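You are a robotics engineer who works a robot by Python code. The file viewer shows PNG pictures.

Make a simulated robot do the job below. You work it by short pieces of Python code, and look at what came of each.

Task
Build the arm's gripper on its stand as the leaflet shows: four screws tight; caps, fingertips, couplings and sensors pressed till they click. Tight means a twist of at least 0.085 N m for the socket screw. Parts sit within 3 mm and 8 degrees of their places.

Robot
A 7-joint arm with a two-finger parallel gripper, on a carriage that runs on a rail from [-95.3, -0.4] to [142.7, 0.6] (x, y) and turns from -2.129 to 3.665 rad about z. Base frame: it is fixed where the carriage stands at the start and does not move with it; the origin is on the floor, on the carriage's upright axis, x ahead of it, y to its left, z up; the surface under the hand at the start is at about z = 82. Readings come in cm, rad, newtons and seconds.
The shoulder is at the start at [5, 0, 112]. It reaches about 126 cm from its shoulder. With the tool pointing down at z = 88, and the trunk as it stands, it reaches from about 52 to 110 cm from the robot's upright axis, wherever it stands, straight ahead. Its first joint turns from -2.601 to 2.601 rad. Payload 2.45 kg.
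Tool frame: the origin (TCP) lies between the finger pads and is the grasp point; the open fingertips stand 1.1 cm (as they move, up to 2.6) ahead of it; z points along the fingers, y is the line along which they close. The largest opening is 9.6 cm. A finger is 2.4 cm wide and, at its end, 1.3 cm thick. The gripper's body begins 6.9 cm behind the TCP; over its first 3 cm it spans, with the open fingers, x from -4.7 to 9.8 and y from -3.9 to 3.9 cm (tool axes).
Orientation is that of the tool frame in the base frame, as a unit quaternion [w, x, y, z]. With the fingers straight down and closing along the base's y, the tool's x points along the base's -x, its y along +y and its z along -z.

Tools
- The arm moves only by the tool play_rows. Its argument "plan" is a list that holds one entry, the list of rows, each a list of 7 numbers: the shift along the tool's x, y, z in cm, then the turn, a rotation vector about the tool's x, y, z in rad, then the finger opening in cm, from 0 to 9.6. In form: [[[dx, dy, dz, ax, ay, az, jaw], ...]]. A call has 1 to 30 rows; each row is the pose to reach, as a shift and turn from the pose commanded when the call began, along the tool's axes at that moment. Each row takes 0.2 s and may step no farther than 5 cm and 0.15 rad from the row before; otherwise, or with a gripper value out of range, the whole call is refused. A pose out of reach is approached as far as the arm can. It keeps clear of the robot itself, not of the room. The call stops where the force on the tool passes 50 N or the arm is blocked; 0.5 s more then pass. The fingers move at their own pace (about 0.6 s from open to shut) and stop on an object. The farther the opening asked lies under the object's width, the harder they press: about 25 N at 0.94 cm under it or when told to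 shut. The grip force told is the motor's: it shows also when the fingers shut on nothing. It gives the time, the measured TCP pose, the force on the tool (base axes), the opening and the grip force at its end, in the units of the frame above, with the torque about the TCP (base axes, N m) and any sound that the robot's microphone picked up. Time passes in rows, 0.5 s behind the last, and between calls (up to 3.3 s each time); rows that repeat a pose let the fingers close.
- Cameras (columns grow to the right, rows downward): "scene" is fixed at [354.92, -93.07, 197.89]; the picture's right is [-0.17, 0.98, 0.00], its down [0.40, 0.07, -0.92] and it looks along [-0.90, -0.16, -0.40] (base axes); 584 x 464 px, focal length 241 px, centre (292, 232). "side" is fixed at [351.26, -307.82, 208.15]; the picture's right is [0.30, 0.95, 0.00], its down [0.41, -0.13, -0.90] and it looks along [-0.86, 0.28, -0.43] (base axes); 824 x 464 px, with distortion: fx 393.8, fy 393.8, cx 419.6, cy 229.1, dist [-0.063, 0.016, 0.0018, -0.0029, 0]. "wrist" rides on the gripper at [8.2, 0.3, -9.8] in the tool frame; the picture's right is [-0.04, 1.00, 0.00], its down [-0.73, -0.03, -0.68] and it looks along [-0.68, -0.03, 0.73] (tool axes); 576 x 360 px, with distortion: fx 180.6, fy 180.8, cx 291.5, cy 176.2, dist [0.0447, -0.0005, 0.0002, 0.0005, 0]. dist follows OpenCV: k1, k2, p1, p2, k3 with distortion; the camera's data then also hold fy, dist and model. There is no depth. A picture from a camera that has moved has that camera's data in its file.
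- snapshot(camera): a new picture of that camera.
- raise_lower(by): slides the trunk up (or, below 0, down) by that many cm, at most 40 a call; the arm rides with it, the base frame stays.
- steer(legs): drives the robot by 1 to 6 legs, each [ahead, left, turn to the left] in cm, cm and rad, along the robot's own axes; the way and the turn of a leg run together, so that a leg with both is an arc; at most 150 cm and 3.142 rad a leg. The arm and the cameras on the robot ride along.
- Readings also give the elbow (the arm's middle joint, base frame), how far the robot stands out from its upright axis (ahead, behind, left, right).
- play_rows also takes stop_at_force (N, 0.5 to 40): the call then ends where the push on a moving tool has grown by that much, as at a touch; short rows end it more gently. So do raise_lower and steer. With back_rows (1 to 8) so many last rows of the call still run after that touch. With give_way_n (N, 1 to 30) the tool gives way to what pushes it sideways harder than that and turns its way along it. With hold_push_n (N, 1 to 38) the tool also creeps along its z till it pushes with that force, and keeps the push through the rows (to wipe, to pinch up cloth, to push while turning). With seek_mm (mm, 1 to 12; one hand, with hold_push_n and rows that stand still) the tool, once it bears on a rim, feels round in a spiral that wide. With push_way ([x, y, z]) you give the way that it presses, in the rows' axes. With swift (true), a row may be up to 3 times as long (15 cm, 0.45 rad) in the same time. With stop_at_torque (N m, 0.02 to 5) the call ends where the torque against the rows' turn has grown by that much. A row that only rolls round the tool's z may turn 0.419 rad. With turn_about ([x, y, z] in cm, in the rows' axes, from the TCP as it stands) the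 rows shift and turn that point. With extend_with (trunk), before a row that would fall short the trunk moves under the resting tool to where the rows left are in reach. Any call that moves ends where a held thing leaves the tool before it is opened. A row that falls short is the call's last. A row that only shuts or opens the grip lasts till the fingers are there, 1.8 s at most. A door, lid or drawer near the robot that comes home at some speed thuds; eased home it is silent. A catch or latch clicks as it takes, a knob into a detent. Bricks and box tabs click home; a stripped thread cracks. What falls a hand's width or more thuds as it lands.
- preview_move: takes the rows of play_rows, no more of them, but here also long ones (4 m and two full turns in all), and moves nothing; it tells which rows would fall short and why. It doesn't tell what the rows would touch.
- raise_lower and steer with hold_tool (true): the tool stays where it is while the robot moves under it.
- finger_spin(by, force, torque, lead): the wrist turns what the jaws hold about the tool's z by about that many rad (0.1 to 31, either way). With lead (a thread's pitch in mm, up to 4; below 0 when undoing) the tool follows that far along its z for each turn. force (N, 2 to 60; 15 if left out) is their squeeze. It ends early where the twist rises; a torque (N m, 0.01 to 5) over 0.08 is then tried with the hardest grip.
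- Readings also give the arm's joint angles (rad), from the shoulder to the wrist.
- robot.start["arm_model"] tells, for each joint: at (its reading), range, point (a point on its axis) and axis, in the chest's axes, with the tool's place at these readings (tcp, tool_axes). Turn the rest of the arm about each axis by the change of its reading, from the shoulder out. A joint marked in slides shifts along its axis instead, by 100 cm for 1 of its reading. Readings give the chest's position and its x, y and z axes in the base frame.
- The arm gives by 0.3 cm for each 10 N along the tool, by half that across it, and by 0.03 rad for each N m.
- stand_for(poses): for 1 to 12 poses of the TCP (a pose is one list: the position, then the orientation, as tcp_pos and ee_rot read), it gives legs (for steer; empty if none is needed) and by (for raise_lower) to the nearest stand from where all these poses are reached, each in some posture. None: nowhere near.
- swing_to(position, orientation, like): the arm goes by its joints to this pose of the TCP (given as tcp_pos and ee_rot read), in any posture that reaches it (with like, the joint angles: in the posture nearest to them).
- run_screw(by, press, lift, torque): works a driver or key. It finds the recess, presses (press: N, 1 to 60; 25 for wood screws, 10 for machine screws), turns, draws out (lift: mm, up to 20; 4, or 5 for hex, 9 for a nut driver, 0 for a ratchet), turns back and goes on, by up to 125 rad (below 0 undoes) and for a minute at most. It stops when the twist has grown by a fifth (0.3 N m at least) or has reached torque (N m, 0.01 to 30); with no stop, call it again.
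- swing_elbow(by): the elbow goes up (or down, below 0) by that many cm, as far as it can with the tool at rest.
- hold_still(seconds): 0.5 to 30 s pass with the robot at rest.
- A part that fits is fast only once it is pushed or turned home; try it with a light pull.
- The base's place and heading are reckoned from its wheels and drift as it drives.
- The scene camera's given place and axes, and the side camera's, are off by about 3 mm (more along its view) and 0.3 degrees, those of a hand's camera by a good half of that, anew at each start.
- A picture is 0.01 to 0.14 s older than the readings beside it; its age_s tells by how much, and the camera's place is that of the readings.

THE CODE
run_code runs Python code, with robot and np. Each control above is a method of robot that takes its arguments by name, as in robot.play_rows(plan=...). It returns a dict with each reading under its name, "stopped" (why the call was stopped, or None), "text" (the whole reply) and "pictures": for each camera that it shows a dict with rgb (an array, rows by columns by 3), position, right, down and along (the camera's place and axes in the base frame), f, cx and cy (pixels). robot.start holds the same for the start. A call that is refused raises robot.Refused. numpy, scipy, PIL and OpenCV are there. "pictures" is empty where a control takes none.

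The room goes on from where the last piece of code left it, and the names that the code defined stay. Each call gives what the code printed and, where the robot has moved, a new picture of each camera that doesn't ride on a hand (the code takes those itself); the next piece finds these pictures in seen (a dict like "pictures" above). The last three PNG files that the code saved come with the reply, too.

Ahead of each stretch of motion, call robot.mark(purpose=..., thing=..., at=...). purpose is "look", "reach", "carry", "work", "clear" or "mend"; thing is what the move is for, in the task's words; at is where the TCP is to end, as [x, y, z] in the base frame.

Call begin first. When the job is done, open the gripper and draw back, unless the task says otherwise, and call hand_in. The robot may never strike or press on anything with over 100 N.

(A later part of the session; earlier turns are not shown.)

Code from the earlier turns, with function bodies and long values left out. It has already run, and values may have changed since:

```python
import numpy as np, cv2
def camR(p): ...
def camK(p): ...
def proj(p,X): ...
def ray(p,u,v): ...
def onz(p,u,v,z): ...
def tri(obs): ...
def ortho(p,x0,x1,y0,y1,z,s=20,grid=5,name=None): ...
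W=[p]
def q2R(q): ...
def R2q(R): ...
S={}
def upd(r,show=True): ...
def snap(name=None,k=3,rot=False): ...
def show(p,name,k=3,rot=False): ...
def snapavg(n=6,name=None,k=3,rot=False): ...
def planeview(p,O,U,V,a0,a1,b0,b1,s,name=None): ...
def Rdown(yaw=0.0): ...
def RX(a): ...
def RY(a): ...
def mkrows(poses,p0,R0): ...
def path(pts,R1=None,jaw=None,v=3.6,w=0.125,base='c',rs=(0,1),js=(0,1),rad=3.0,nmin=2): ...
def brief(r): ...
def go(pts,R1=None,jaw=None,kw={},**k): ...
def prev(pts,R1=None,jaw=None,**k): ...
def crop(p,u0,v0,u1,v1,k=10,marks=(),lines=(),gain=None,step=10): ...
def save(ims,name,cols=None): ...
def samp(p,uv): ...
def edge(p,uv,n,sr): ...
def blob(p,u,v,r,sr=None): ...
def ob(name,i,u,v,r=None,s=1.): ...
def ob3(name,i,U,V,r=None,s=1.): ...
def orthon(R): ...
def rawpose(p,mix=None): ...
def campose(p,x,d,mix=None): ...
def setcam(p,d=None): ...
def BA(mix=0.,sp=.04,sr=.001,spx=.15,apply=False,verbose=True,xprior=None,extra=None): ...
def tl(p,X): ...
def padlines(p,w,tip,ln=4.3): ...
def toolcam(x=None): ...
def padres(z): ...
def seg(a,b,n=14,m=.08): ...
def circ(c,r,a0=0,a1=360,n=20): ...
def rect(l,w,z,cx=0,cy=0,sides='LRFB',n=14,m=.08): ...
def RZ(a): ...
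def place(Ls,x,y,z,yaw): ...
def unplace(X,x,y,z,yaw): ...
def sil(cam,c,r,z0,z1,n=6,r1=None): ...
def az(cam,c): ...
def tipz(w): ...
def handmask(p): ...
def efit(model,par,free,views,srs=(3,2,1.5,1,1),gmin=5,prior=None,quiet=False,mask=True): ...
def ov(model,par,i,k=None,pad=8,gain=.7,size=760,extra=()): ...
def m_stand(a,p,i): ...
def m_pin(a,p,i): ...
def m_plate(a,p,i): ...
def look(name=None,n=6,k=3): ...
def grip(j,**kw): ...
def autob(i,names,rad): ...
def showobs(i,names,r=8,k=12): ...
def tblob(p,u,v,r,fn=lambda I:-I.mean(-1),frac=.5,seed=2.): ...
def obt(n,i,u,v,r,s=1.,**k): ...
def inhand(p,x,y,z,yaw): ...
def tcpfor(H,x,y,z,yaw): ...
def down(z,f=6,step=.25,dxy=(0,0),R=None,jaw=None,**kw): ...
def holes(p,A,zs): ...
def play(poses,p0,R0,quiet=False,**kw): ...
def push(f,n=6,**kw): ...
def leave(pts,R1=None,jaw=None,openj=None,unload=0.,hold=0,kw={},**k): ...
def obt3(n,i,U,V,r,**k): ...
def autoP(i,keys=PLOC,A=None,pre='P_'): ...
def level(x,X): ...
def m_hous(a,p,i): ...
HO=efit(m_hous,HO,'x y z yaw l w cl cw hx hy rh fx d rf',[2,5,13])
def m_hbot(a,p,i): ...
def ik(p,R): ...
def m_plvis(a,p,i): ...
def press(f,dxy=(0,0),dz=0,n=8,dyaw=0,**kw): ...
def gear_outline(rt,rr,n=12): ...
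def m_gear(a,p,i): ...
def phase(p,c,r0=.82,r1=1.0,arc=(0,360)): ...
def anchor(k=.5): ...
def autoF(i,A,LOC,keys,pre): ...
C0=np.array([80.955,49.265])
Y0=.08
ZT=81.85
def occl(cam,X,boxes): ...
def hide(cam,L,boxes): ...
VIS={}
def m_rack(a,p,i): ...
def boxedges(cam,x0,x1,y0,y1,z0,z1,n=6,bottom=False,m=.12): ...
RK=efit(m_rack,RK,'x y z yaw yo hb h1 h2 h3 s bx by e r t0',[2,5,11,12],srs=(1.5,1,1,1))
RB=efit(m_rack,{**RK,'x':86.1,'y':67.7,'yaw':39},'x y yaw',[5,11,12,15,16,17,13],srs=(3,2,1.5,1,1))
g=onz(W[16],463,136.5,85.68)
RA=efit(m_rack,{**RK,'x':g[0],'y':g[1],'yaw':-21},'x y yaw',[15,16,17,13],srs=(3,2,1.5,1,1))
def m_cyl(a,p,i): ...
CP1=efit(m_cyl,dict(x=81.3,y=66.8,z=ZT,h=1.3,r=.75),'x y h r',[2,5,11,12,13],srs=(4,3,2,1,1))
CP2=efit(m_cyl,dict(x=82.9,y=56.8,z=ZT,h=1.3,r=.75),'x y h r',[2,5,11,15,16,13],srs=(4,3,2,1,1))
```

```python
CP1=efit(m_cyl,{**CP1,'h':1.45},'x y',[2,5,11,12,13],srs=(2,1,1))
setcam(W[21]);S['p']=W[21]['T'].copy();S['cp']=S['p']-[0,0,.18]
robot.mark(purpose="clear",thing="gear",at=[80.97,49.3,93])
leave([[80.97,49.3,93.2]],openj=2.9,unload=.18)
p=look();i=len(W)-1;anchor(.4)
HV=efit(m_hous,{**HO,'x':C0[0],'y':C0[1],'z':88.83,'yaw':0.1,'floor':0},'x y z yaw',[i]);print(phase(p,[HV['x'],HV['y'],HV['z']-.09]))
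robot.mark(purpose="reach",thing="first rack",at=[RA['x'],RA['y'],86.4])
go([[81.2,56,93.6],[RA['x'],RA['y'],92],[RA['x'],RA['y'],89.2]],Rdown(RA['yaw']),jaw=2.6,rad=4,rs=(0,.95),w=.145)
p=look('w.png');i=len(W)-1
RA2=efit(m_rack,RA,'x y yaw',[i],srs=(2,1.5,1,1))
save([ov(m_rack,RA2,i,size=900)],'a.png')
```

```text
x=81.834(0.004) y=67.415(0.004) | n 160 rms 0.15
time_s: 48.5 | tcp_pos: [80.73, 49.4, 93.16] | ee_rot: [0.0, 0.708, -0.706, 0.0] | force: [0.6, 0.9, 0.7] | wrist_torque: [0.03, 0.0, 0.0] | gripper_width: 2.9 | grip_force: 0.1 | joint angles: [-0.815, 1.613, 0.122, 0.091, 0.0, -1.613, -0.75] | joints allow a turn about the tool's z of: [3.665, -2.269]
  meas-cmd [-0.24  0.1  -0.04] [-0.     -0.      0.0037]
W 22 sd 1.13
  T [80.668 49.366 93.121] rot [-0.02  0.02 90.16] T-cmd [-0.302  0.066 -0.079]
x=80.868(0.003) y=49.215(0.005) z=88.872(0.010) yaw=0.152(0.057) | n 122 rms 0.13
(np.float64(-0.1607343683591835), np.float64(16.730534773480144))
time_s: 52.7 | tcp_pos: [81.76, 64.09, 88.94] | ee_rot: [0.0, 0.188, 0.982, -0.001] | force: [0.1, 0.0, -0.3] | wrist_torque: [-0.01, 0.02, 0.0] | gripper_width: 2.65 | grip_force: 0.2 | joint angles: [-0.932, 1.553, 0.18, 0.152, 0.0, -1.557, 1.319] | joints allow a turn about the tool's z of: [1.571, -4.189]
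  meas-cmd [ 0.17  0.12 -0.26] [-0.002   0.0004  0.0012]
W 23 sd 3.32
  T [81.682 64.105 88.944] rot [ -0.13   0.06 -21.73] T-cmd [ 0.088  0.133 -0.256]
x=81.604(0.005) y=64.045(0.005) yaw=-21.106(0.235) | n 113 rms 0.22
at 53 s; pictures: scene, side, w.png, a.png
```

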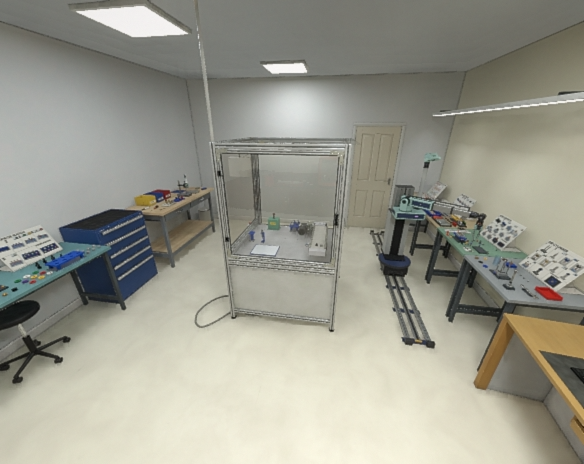

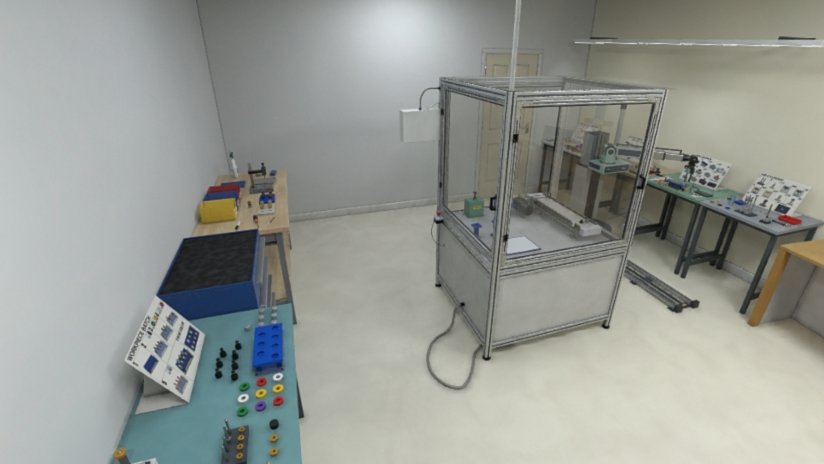

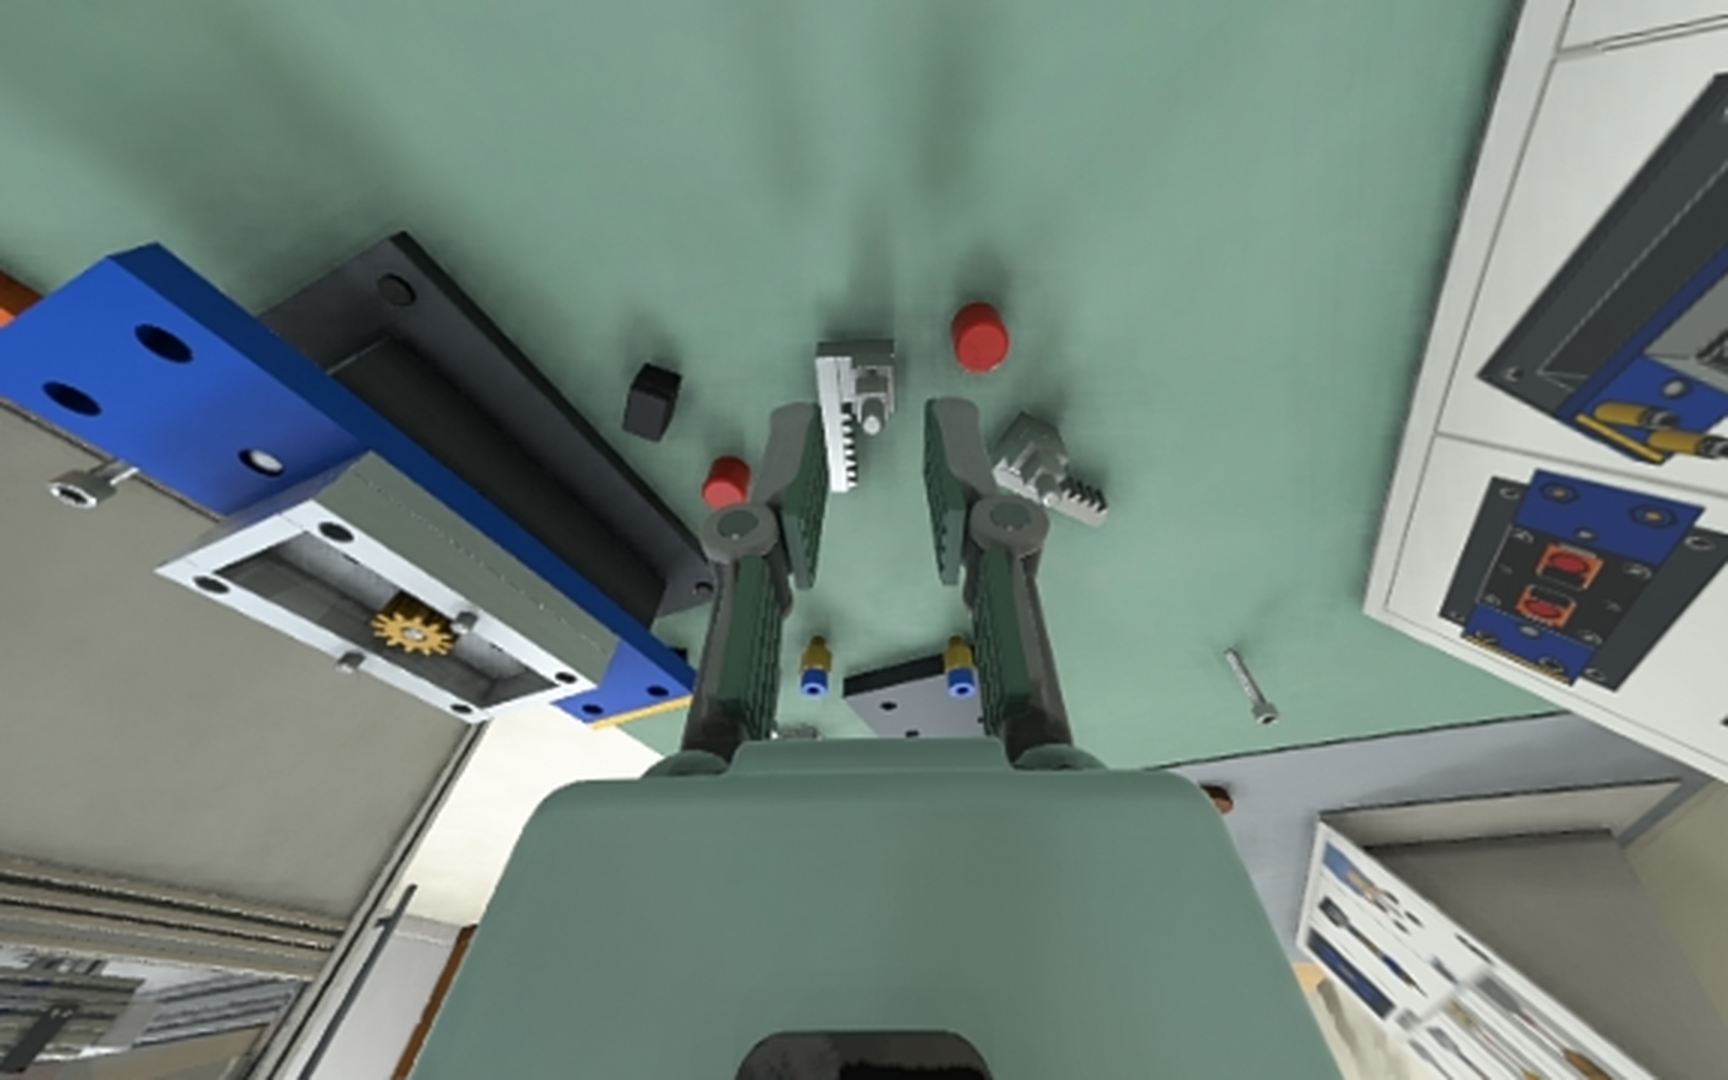

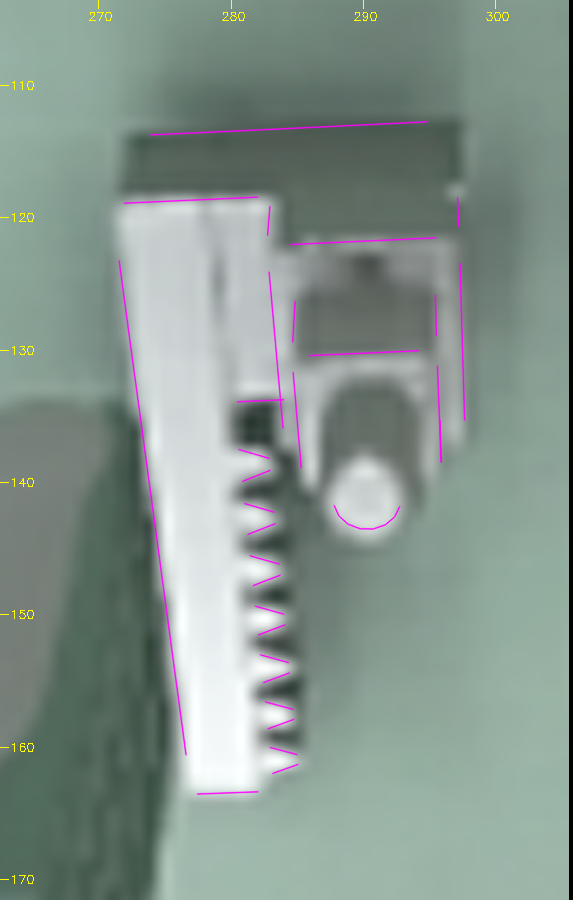

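```python
def zcheck(i,ms=None):
    b=efit(m_cyl,CP1,'x y z',[i],srs=(2,1,1)); return b
anchor(.4)
go([[81.60,64.04,87.6],[81.60,64.04,86.45]],Rdown(-21.5),jaw=2.0,v=1.5,base='m')
grip(0.0)
p=look('w.png');i=len(W)-1
RAg=efit(m_rack,{**RA2,'x':81.6,'y':p['T'][1]},'x y z yaw',[i],srs=(2,1.5,1,1),mask=False,prior=dict(z=.05))
save([ov(m_rack,RAg,i,size=900,pad=15)],'a.png')
```

```text
time_s: 53.8 | tcp_pos: [81.55, 64.04, 86.58] | ee_rot: [0.0, 0.188, 0.982, -0.001] | force: [0.0, -0.5, -0.8] | wrist_torque: [0.02, 0.0, 0.0] | gripper_width: 2.0 | grip_force: 0.2 | joint angles: [-0.932, 1.522, 0.18, 0.152, 0.0, -1.525, 1.318] | joints allow a turn about the tool's z of: [1.571, -4.189]
  meas-cmd [ 0.    0.08 -0.02] [-0.0032  0.0012 -0.003 ]
time_s: 54.3 | tcp_pos: [81.5, 63.89, 86.65] | ee_rot: [0.004, 0.189, 0.982, 0.0] | force: [0.6, 0.3, 0.5] | mean force: [0.47, -0.17, 0.03] | wrist_torque: [0.0, 0.04, -0.03] | gripper_width: 0.99 | grip_force: 25.0 | joint angles: [-0.934, 1.524, 0.18, 0.15, -0.005, -1.52, 1.319] | joints allow a turn about the tool's z of: [1.571, -4.189]
  meas-cmd [-0.05 -0.07  0.05] [-0.0027 -0.007  -0.0049]
W 24 sd 5.76
  T [81.566 63.967 86.63 ] rot [ -0.02  -0.41 -21.74] T-cmd [0.017 0.003 0.027]
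x=81.627(0.022) y=63.950(0.011) z=81.849(0.033) yaw=-23.098(0.193) | n 89 rms 0.26
at 54 s; pictures: scene, side, w.png, a.png
```

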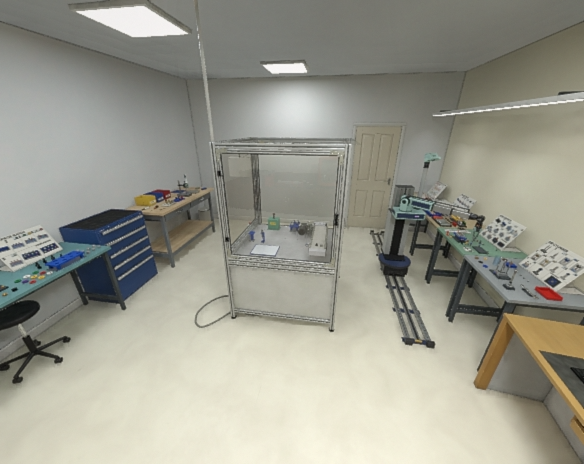

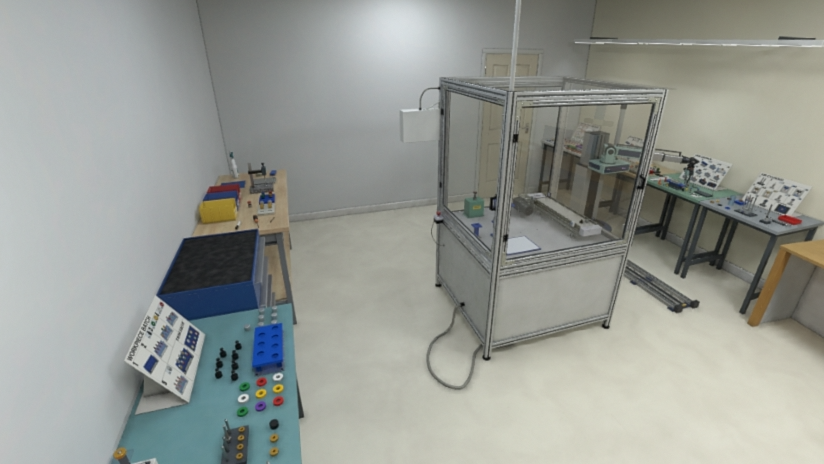

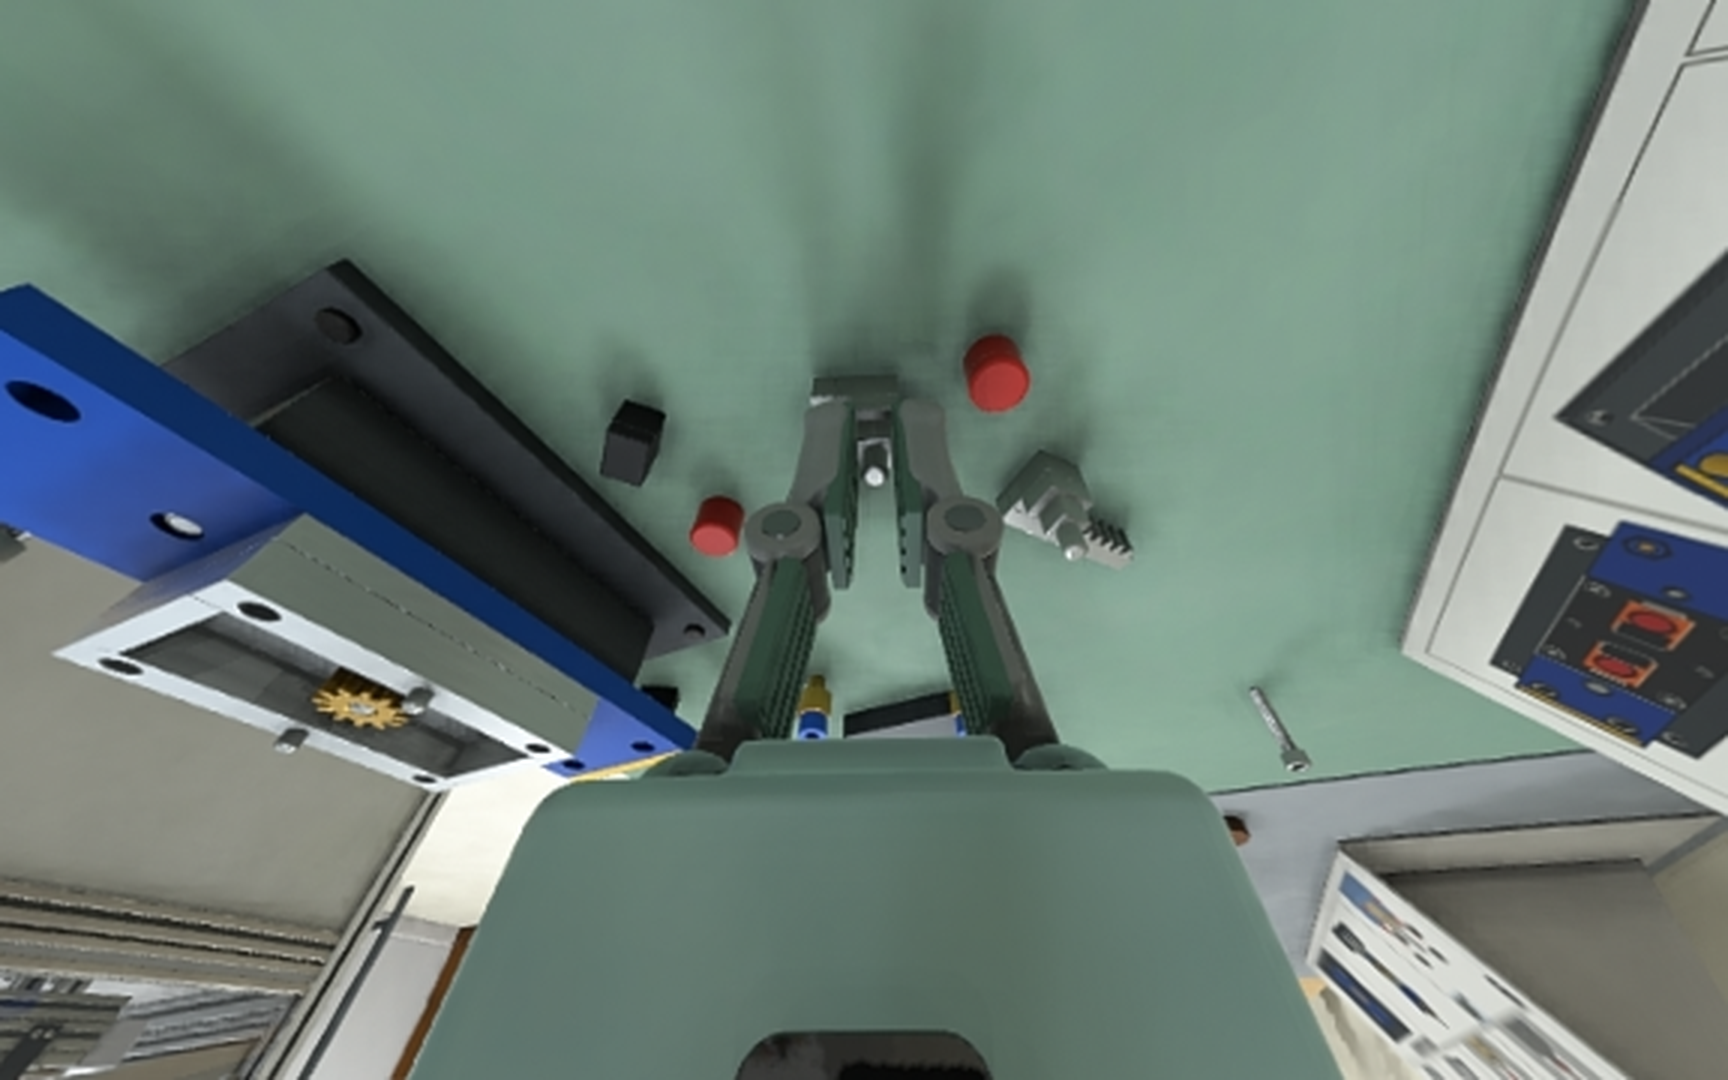

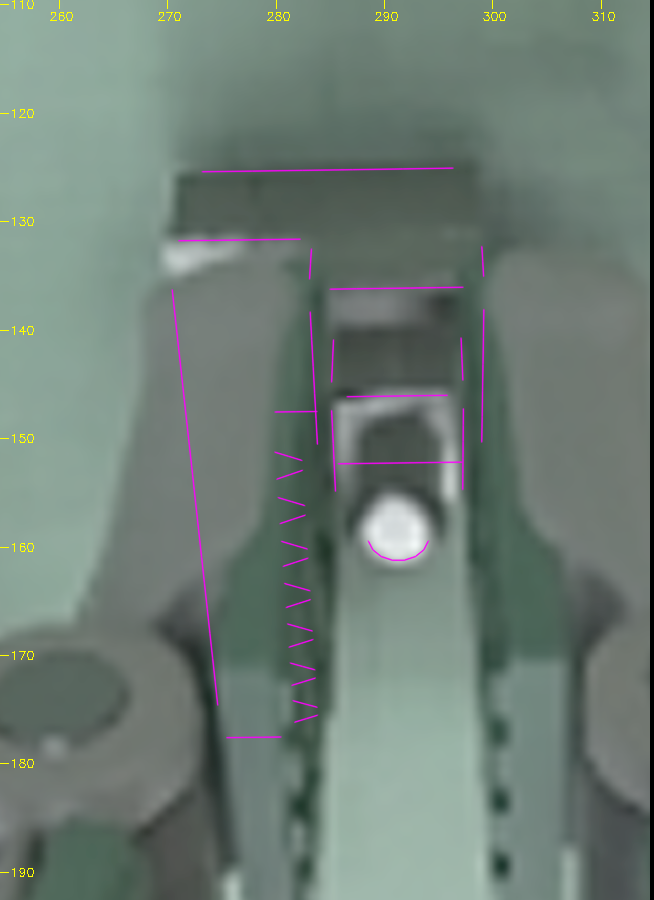

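```python
H=inhand(W[24],81.627,63.945,81.85,-21.74);print(H[0])
def asm(x,y): return C0+(RZ(Y0)@[x,y,0])[:2]
t,R=tcpfor(H,*asm(-2.5,0),89.2,Y0);print(t)
anchor(.4)
robot.mark(purpose="carry",thing="first rack",at=[t[0],t[1],92.4])
go([[81.5,63.7,93],[t[0]+.8,t[1]+4,95.8],[t[0],t[1],95.4],t],R,rs=(.25,.85),rad=3,v=3)
p=look('w.png');i=len(W)-1
HV=efit(m_hous,{**HO,'x':C0[0],'y':C0[1],'z':88.83,'yaw':0.1,'floor':0},'x y z yaw',[i])
gg=tl(p,H[0]);print(gg,unplace(gg,HV['x'],HV['y'],HV['z'],HV['yaw']))
save([ov(m_hous,HV,i,size=1100,extra=m_rack({**RK,'x':gg[0],'y':gg[1],'z':gg[2],'yaw':Y0},p,i))],'a.png')
```

```text
[-0.03079577 -0.00190923  4.78070942]
[78.3904473  49.25885229 93.98037239]
time_s: 57.0 | tcp_pos: [78.4, 49.27, 94.05] | ee_rot: [0.004, 0.0, 1.0, 0.002] | force: [0.2, 0.0, -1.6] | wrist_torque: [0.01, 0.03, -0.05] | gripper_width: 0.99 | grip_force: 24.6 | joint angles: [-0.84, 1.628, 0.112, 0.084, -0.003, -1.62, 0.848] | joints allow a turn about the tool's z of: [2.094, -3.84]
  meas-cmd [0.01 0.01 0.07] [ 0.0031 -0.0009 -0.0013]
W 25 sd 4.94
  T [78.401 49.251 94.05 ] rot [ 0.19 -0.41  0.02] T-cmd [ 0.011 -0.008  0.07 ]
x=80.928(0.011) y=49.266(0.007) z=88.822(0.021) yaw=0.197(0.112) | n 90 rms 0.16
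[78.46626374 49.26492484 89.27007958] [-2.46149496  0.00706504  0.44781237]
at 57 s; pictures: scene, side, w.png, a.png
```

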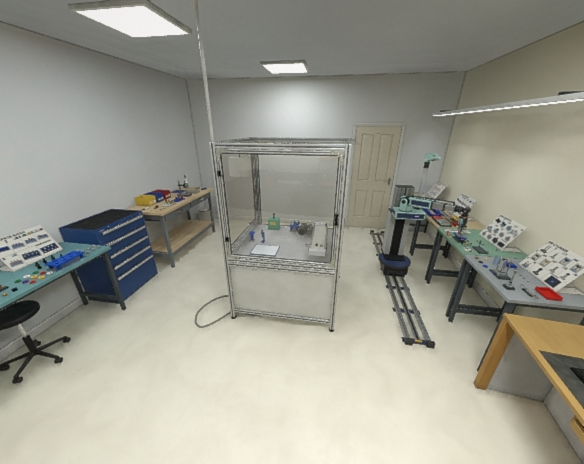

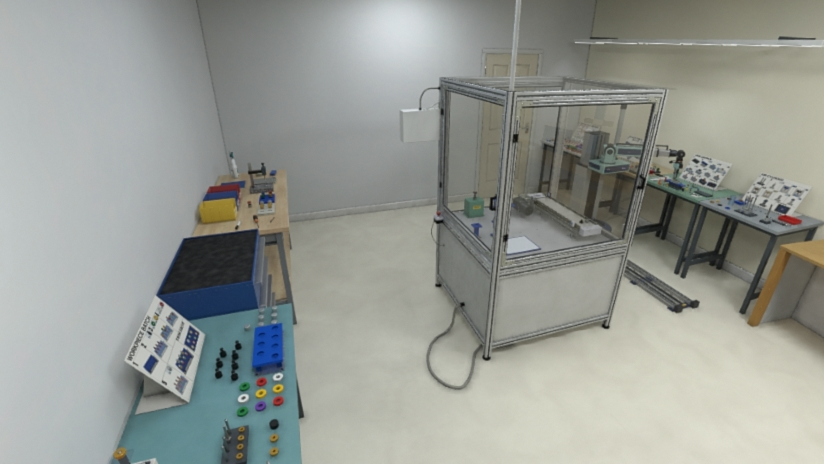

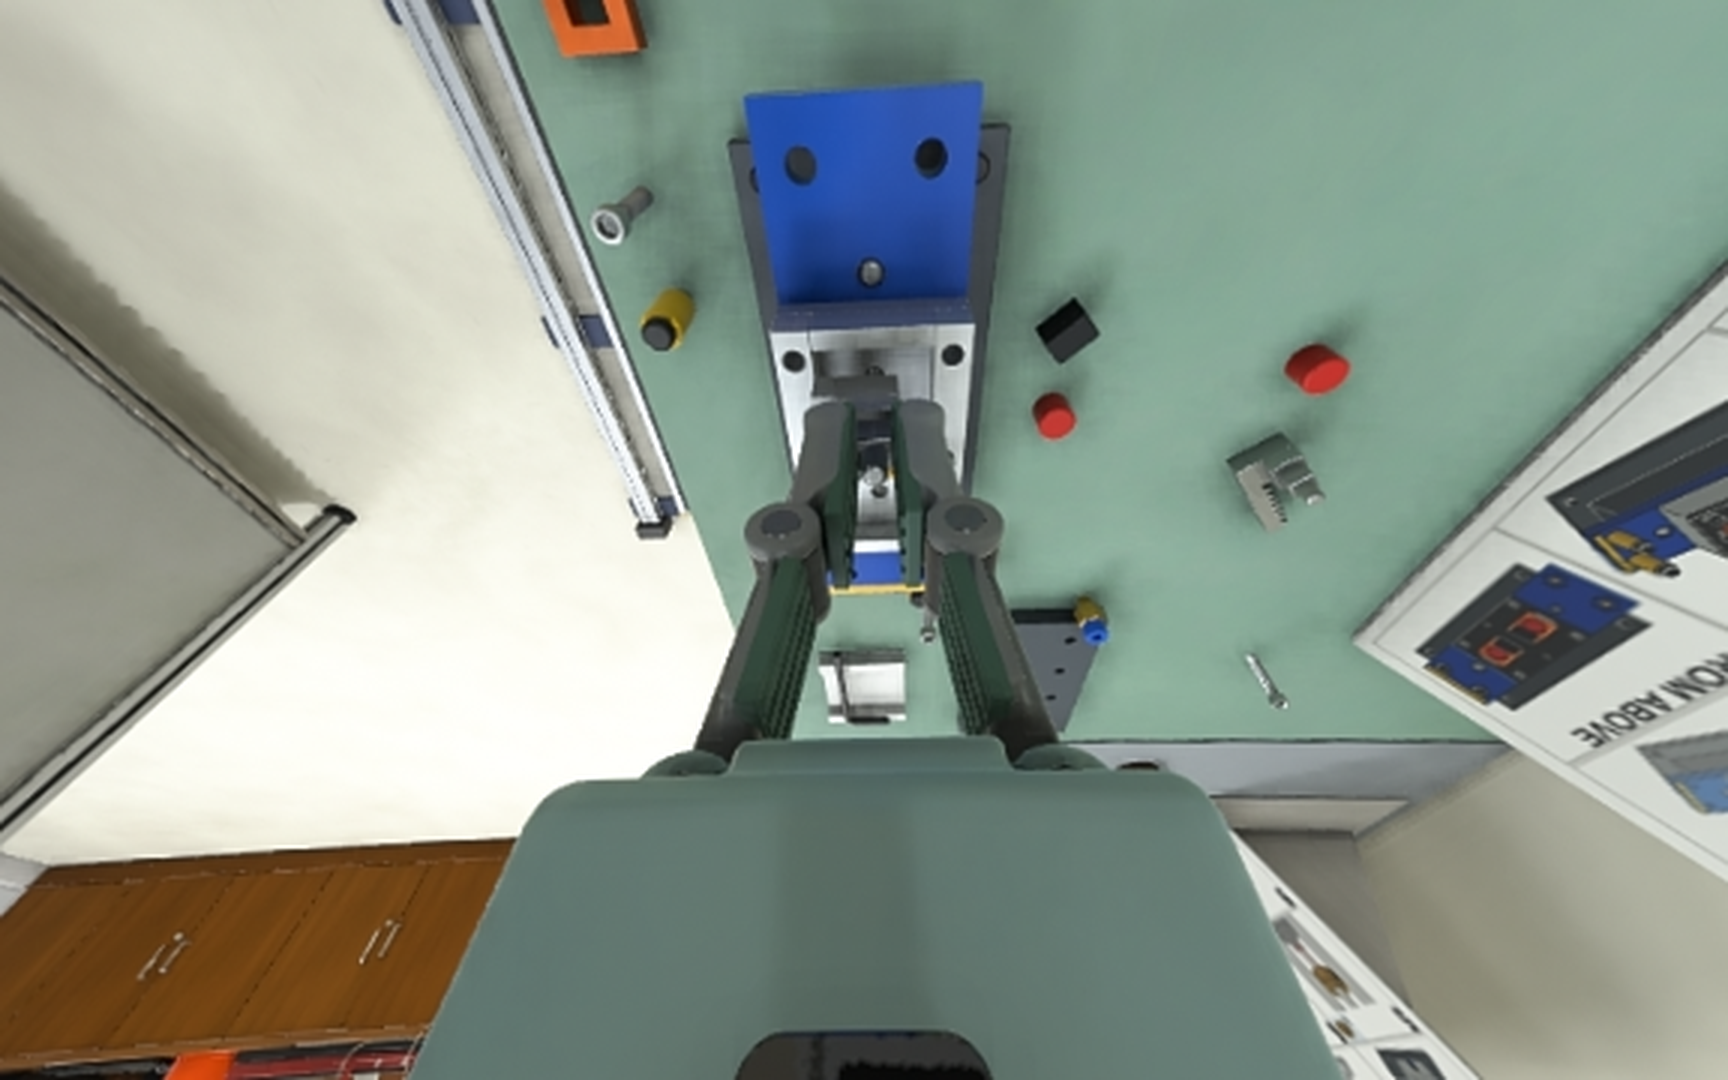

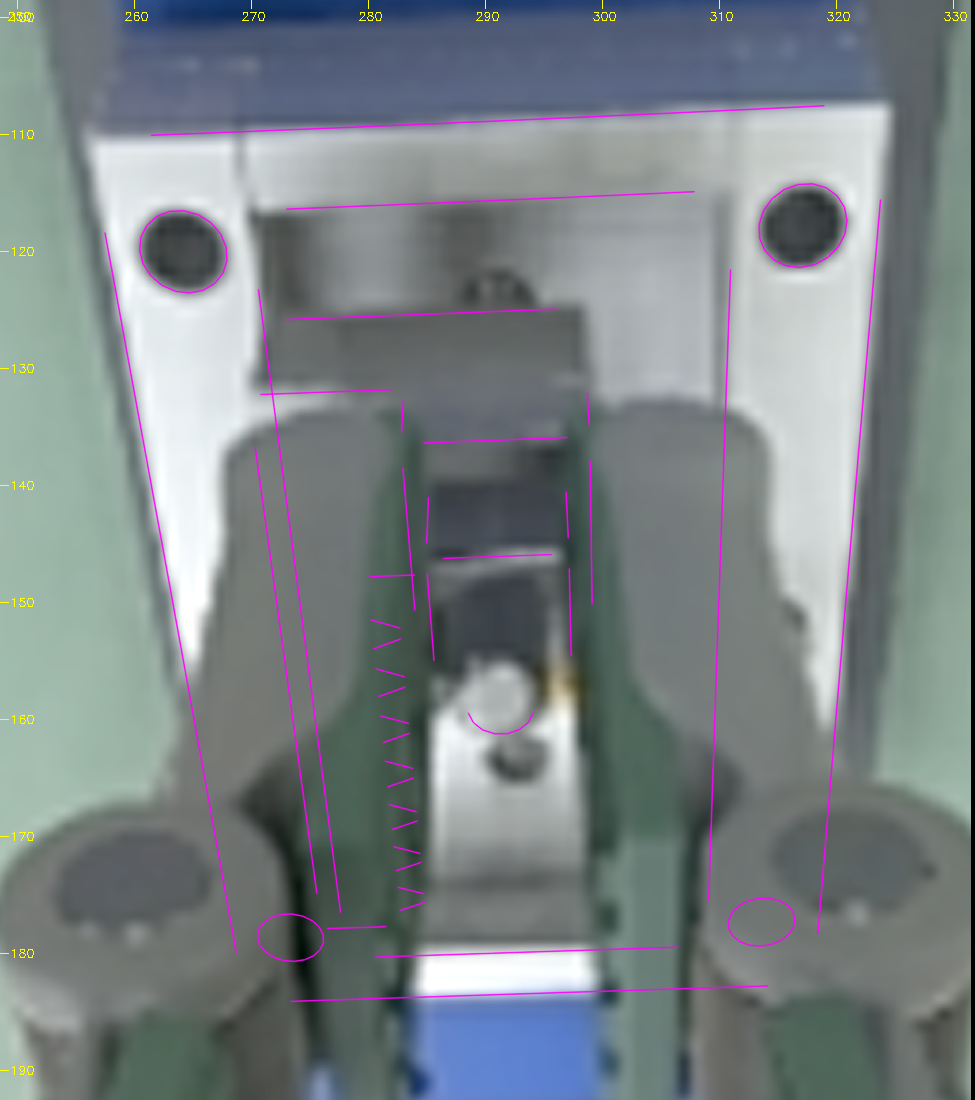

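```python
def asmfit(i,z=88.83,**k): return efit(m_hous,{**HO,'x':C0[0],'y':C0[1],'z':z,'yaw':Y0,'floor':0},'x y z yaw',[i],**k)
def rel(X,A): return unplace(X,A['x'],A['y'],A['z'],A['yaw']).round(3)
r=press(6,(-.03,0),n=11)
p=look('w.png');i=len(W)-1
HV=asmfit(i);gg=tl(p,H[0]);print(gg,rel(gg,HV))
save([ov(m_hous,HV,i,size=1100,extra=m_rack({**RK,'x':gg[0],'y':gg[1],'z':gg[2],'yaw':Y0},p,i))],'a.png')
```

```text
time_s: 59.4 | tcp_pos: [78.41, 49.29, 92.3] | ee_rot: [0.004, 0.001, 1.0, 0.002] | force: [0.2, 0.8, 5.6] | mean force: [0.03, 0.2, -0.26] | wrist_torque: [-0.05, 0.01, 0.01] | gripper_width: 0.99 | grip_force: 24.8 | joint angles: [-0.841, 1.602, 0.11, 0.084, -0.003, -1.593, 0.848] | joints allow a turn about the tool's z of: [2.094, -3.84]
  meas-cmd [0.05 0.03 0.18] [ 0.0031 -0.0009 -0.0033]
W 26 sd 1.1
  T [78.423 49.288 92.362] rot [ 0.2  -0.45 -0.07] T-cmd [0.063 0.029 0.242]
x=80.950(0.010) y=49.298(0.008) z=88.821(0.017) yaw=0.261(0.111) | n 87 rms 0.17
[78.49219076 49.30241896 87.58129836] [-2.458  0.016 -1.239]
at 59 s; pictures: scene, side, w.png, a.png
```

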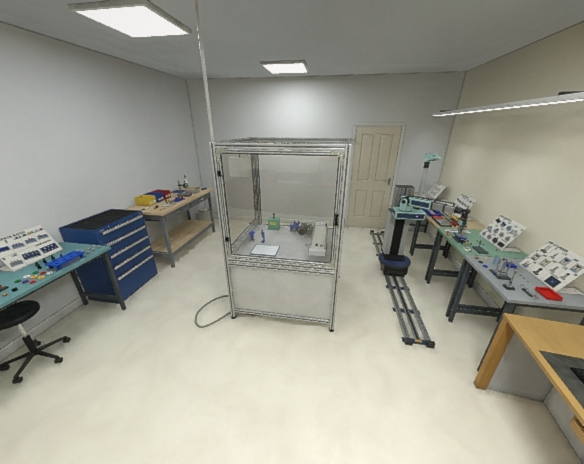

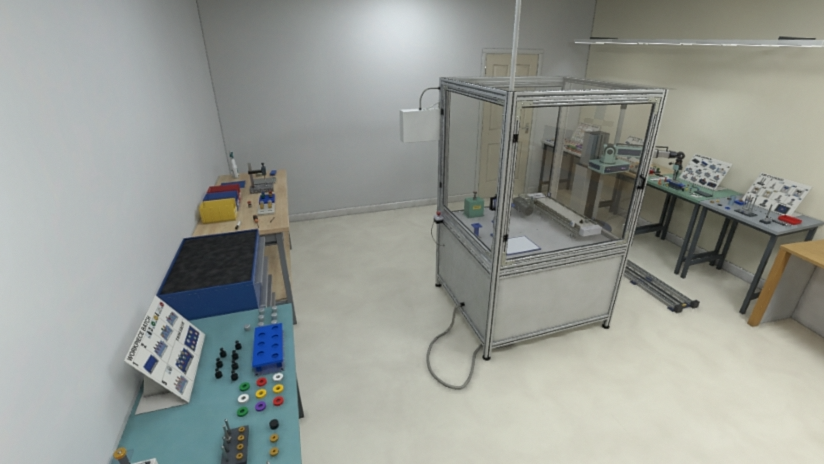

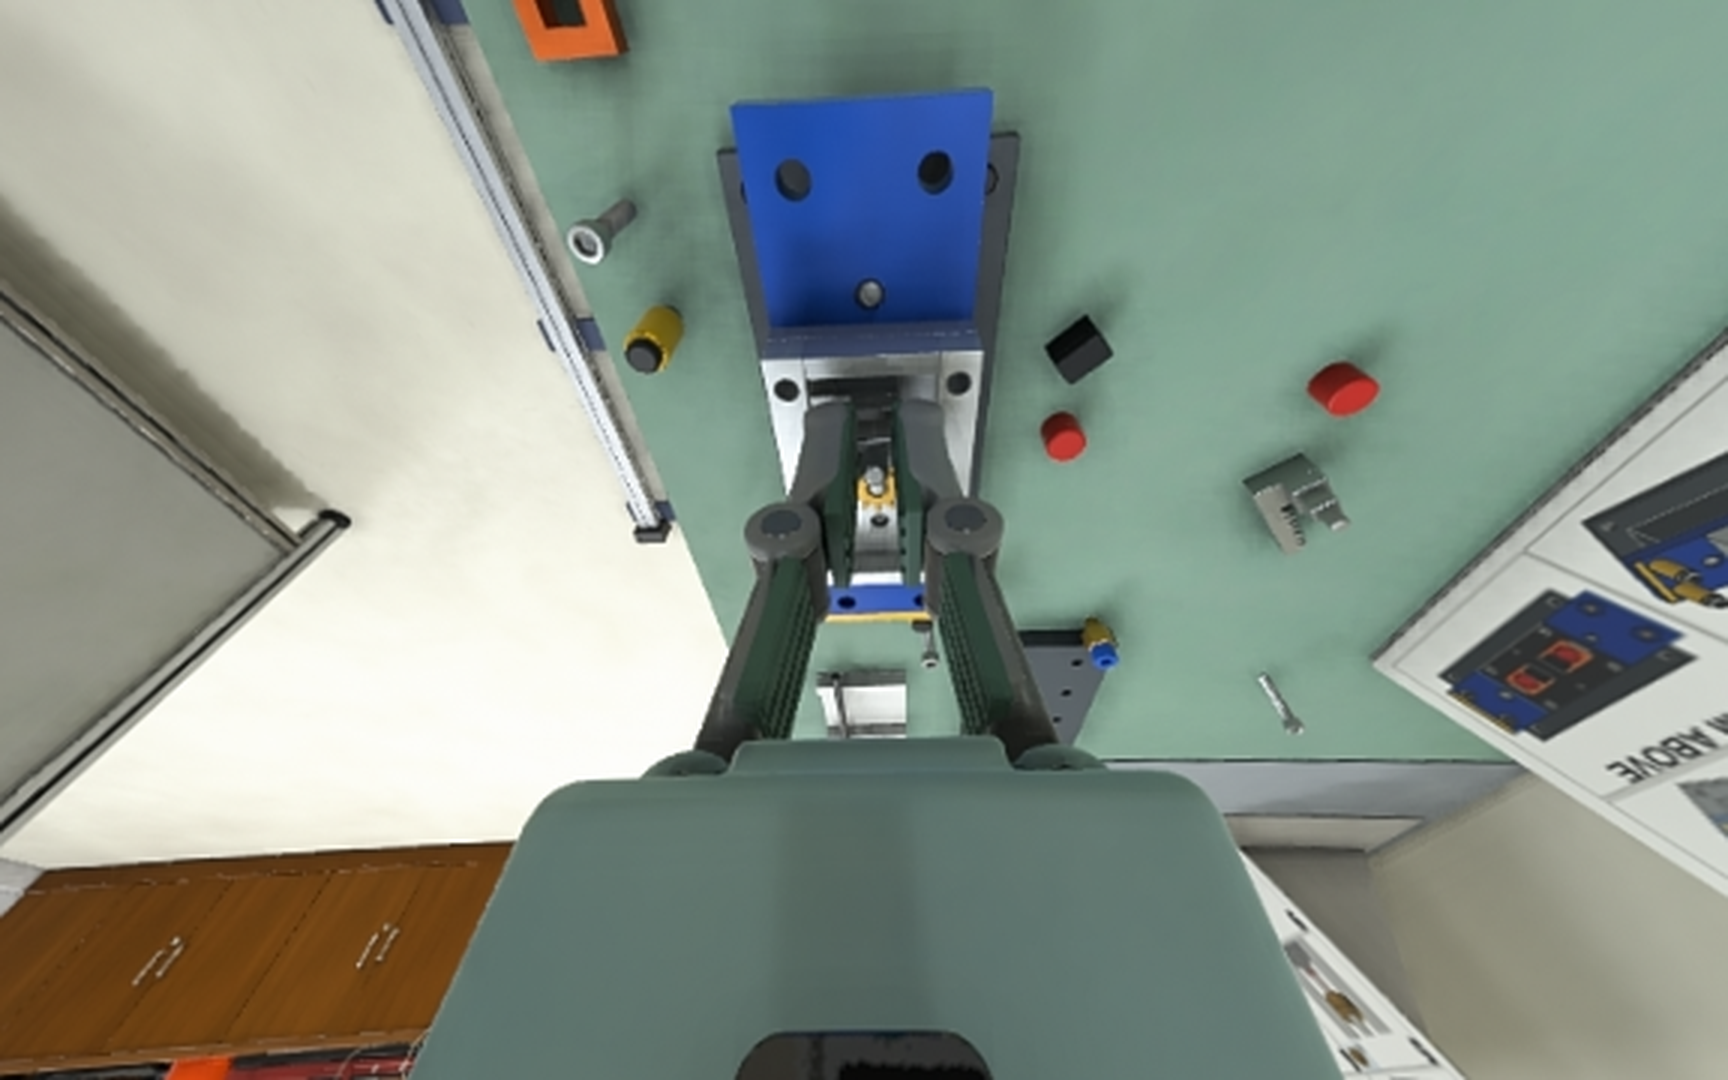

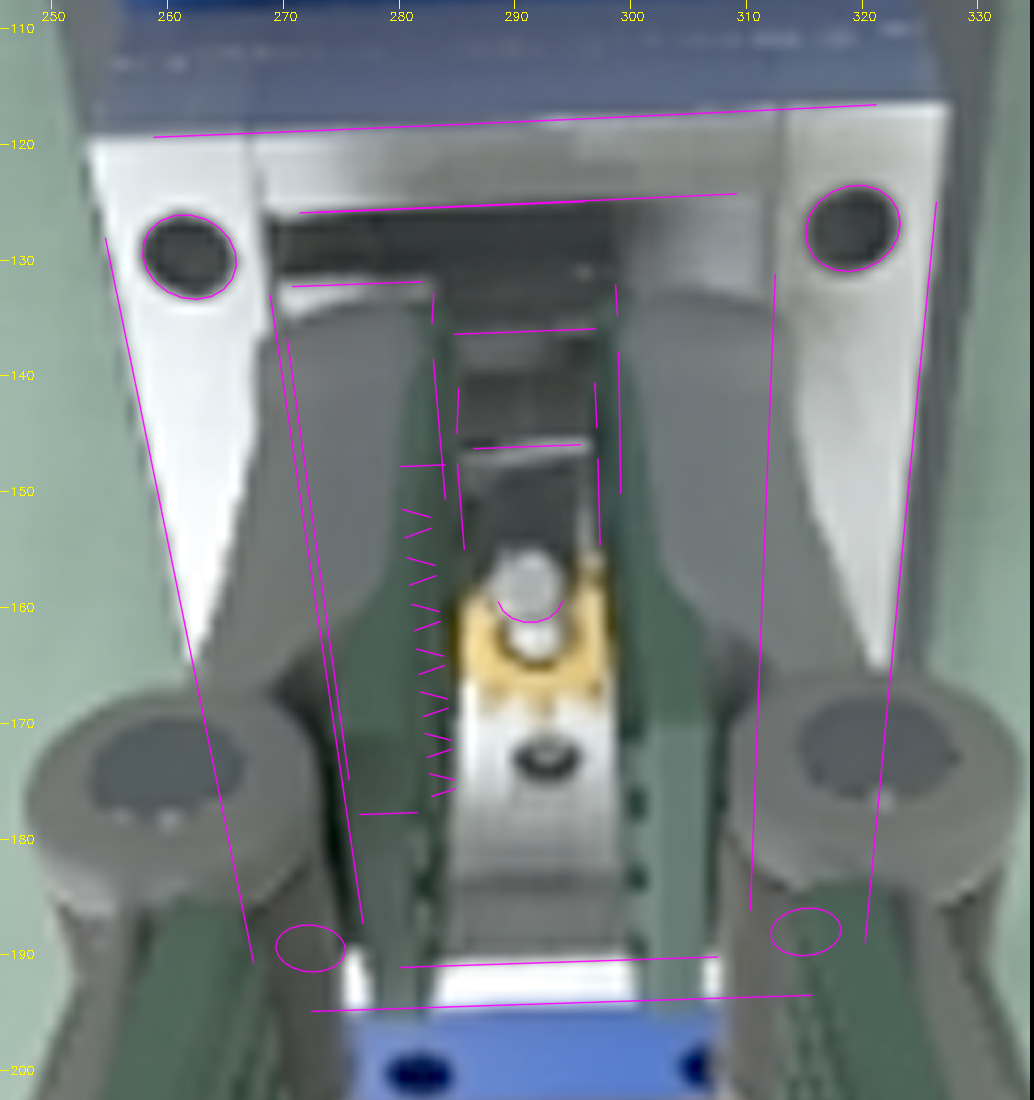

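```python
S['cp'][2]=S['p'][2]-.18
robot.mark(purpose="clear",thing="first rack",at=[78.4,49.3,95.3])
q=S['cp'].copy()
leave([[q[0],q[1],95.3]],openj=2.2,unload=.18)
p=look();i=len(W)-1;anchor(.4);HV=asmfit(i)
robot.mark(purpose="reach",thing="second rack",at=[RB['x'],RB['y'],86.55])
go([[80.5,55,95.8],[RB['x'],RB['y'],92.5],[RB['x'],RB['y'],89.2]],Rdown(RB['yaw']-90),jaw=2.8,rad=4,rs=(0,.9))
p=look('w.png');i=len(W)-1
RB2=efit(m_rack,RB,'x y yaw',[i],srs=(2,1.5,1,1))
save([ov(m_rack,RB2,i,size=800),crop(W[i-1],245,95,340,190,8,gain=.8)],'a.png')
```

```text
time_s: 61.0 | tcp_pos: [78.14, 49.22, 95.15] | ee_rot: [0.003, 0.001, 1.0, 0.002] | force: [-0.5, 0.5, 0.4] | wrist_torque: [0.0, -0.01, -0.01] | gripper_width: 2.23 | grip_force: 0.1 | joint angles: [-0.843, 1.644, 0.11, 0.084, -0.003, -1.637, 0.852] | joints allow a turn about the tool's z of: [2.094, -3.84]
  meas-cmd [-0.22 -0.04 -0.15] [ 0.0031  0.0011 -0.0033]
W 27 sd 1.6
  T [78.211 49.268 95.126] rot [ 0.17 -0.33 -0.07] T-cmd [-0.149  0.009 -0.174]
x=80.931(0.010) y=49.233(0.008) z=88.822(0.018) yaw=0.077(0.112) | n 103 rms 0.16
time_s: 63.6 | tcp_pos: [86.28, 67.94, 89.24] | ee_rot: [-0.001, 0.434, 0.901, 0.002] | force: [0.5, -0.7, -0.2] | wrist_torque: [0.04, 0.03, 0.02] | gripper_width: 2.75 | grip_force: 0.1 | joint angles: [-0.915, 1.559, 0.208, 0.183, 0.002, -1.557, 1.82] | joints allow a turn about the tool's z of: [1.047, -4.712]
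  meas-cmd [-0.08 -0.03  0.04] [0.0045 0.0001 0.0007]
W 28 sd 2.8
  T [86.35  67.923 89.242] rot [  0.16   0.14 -51.48] T-cmd [-0.012 -0.048  0.042]
x=86.436(0.005) y=67.956(0.006) yaw=38.494(0.219) | n 83 rms 0.22
at 64 s; pictures: scene, side, w.png, a.png
```

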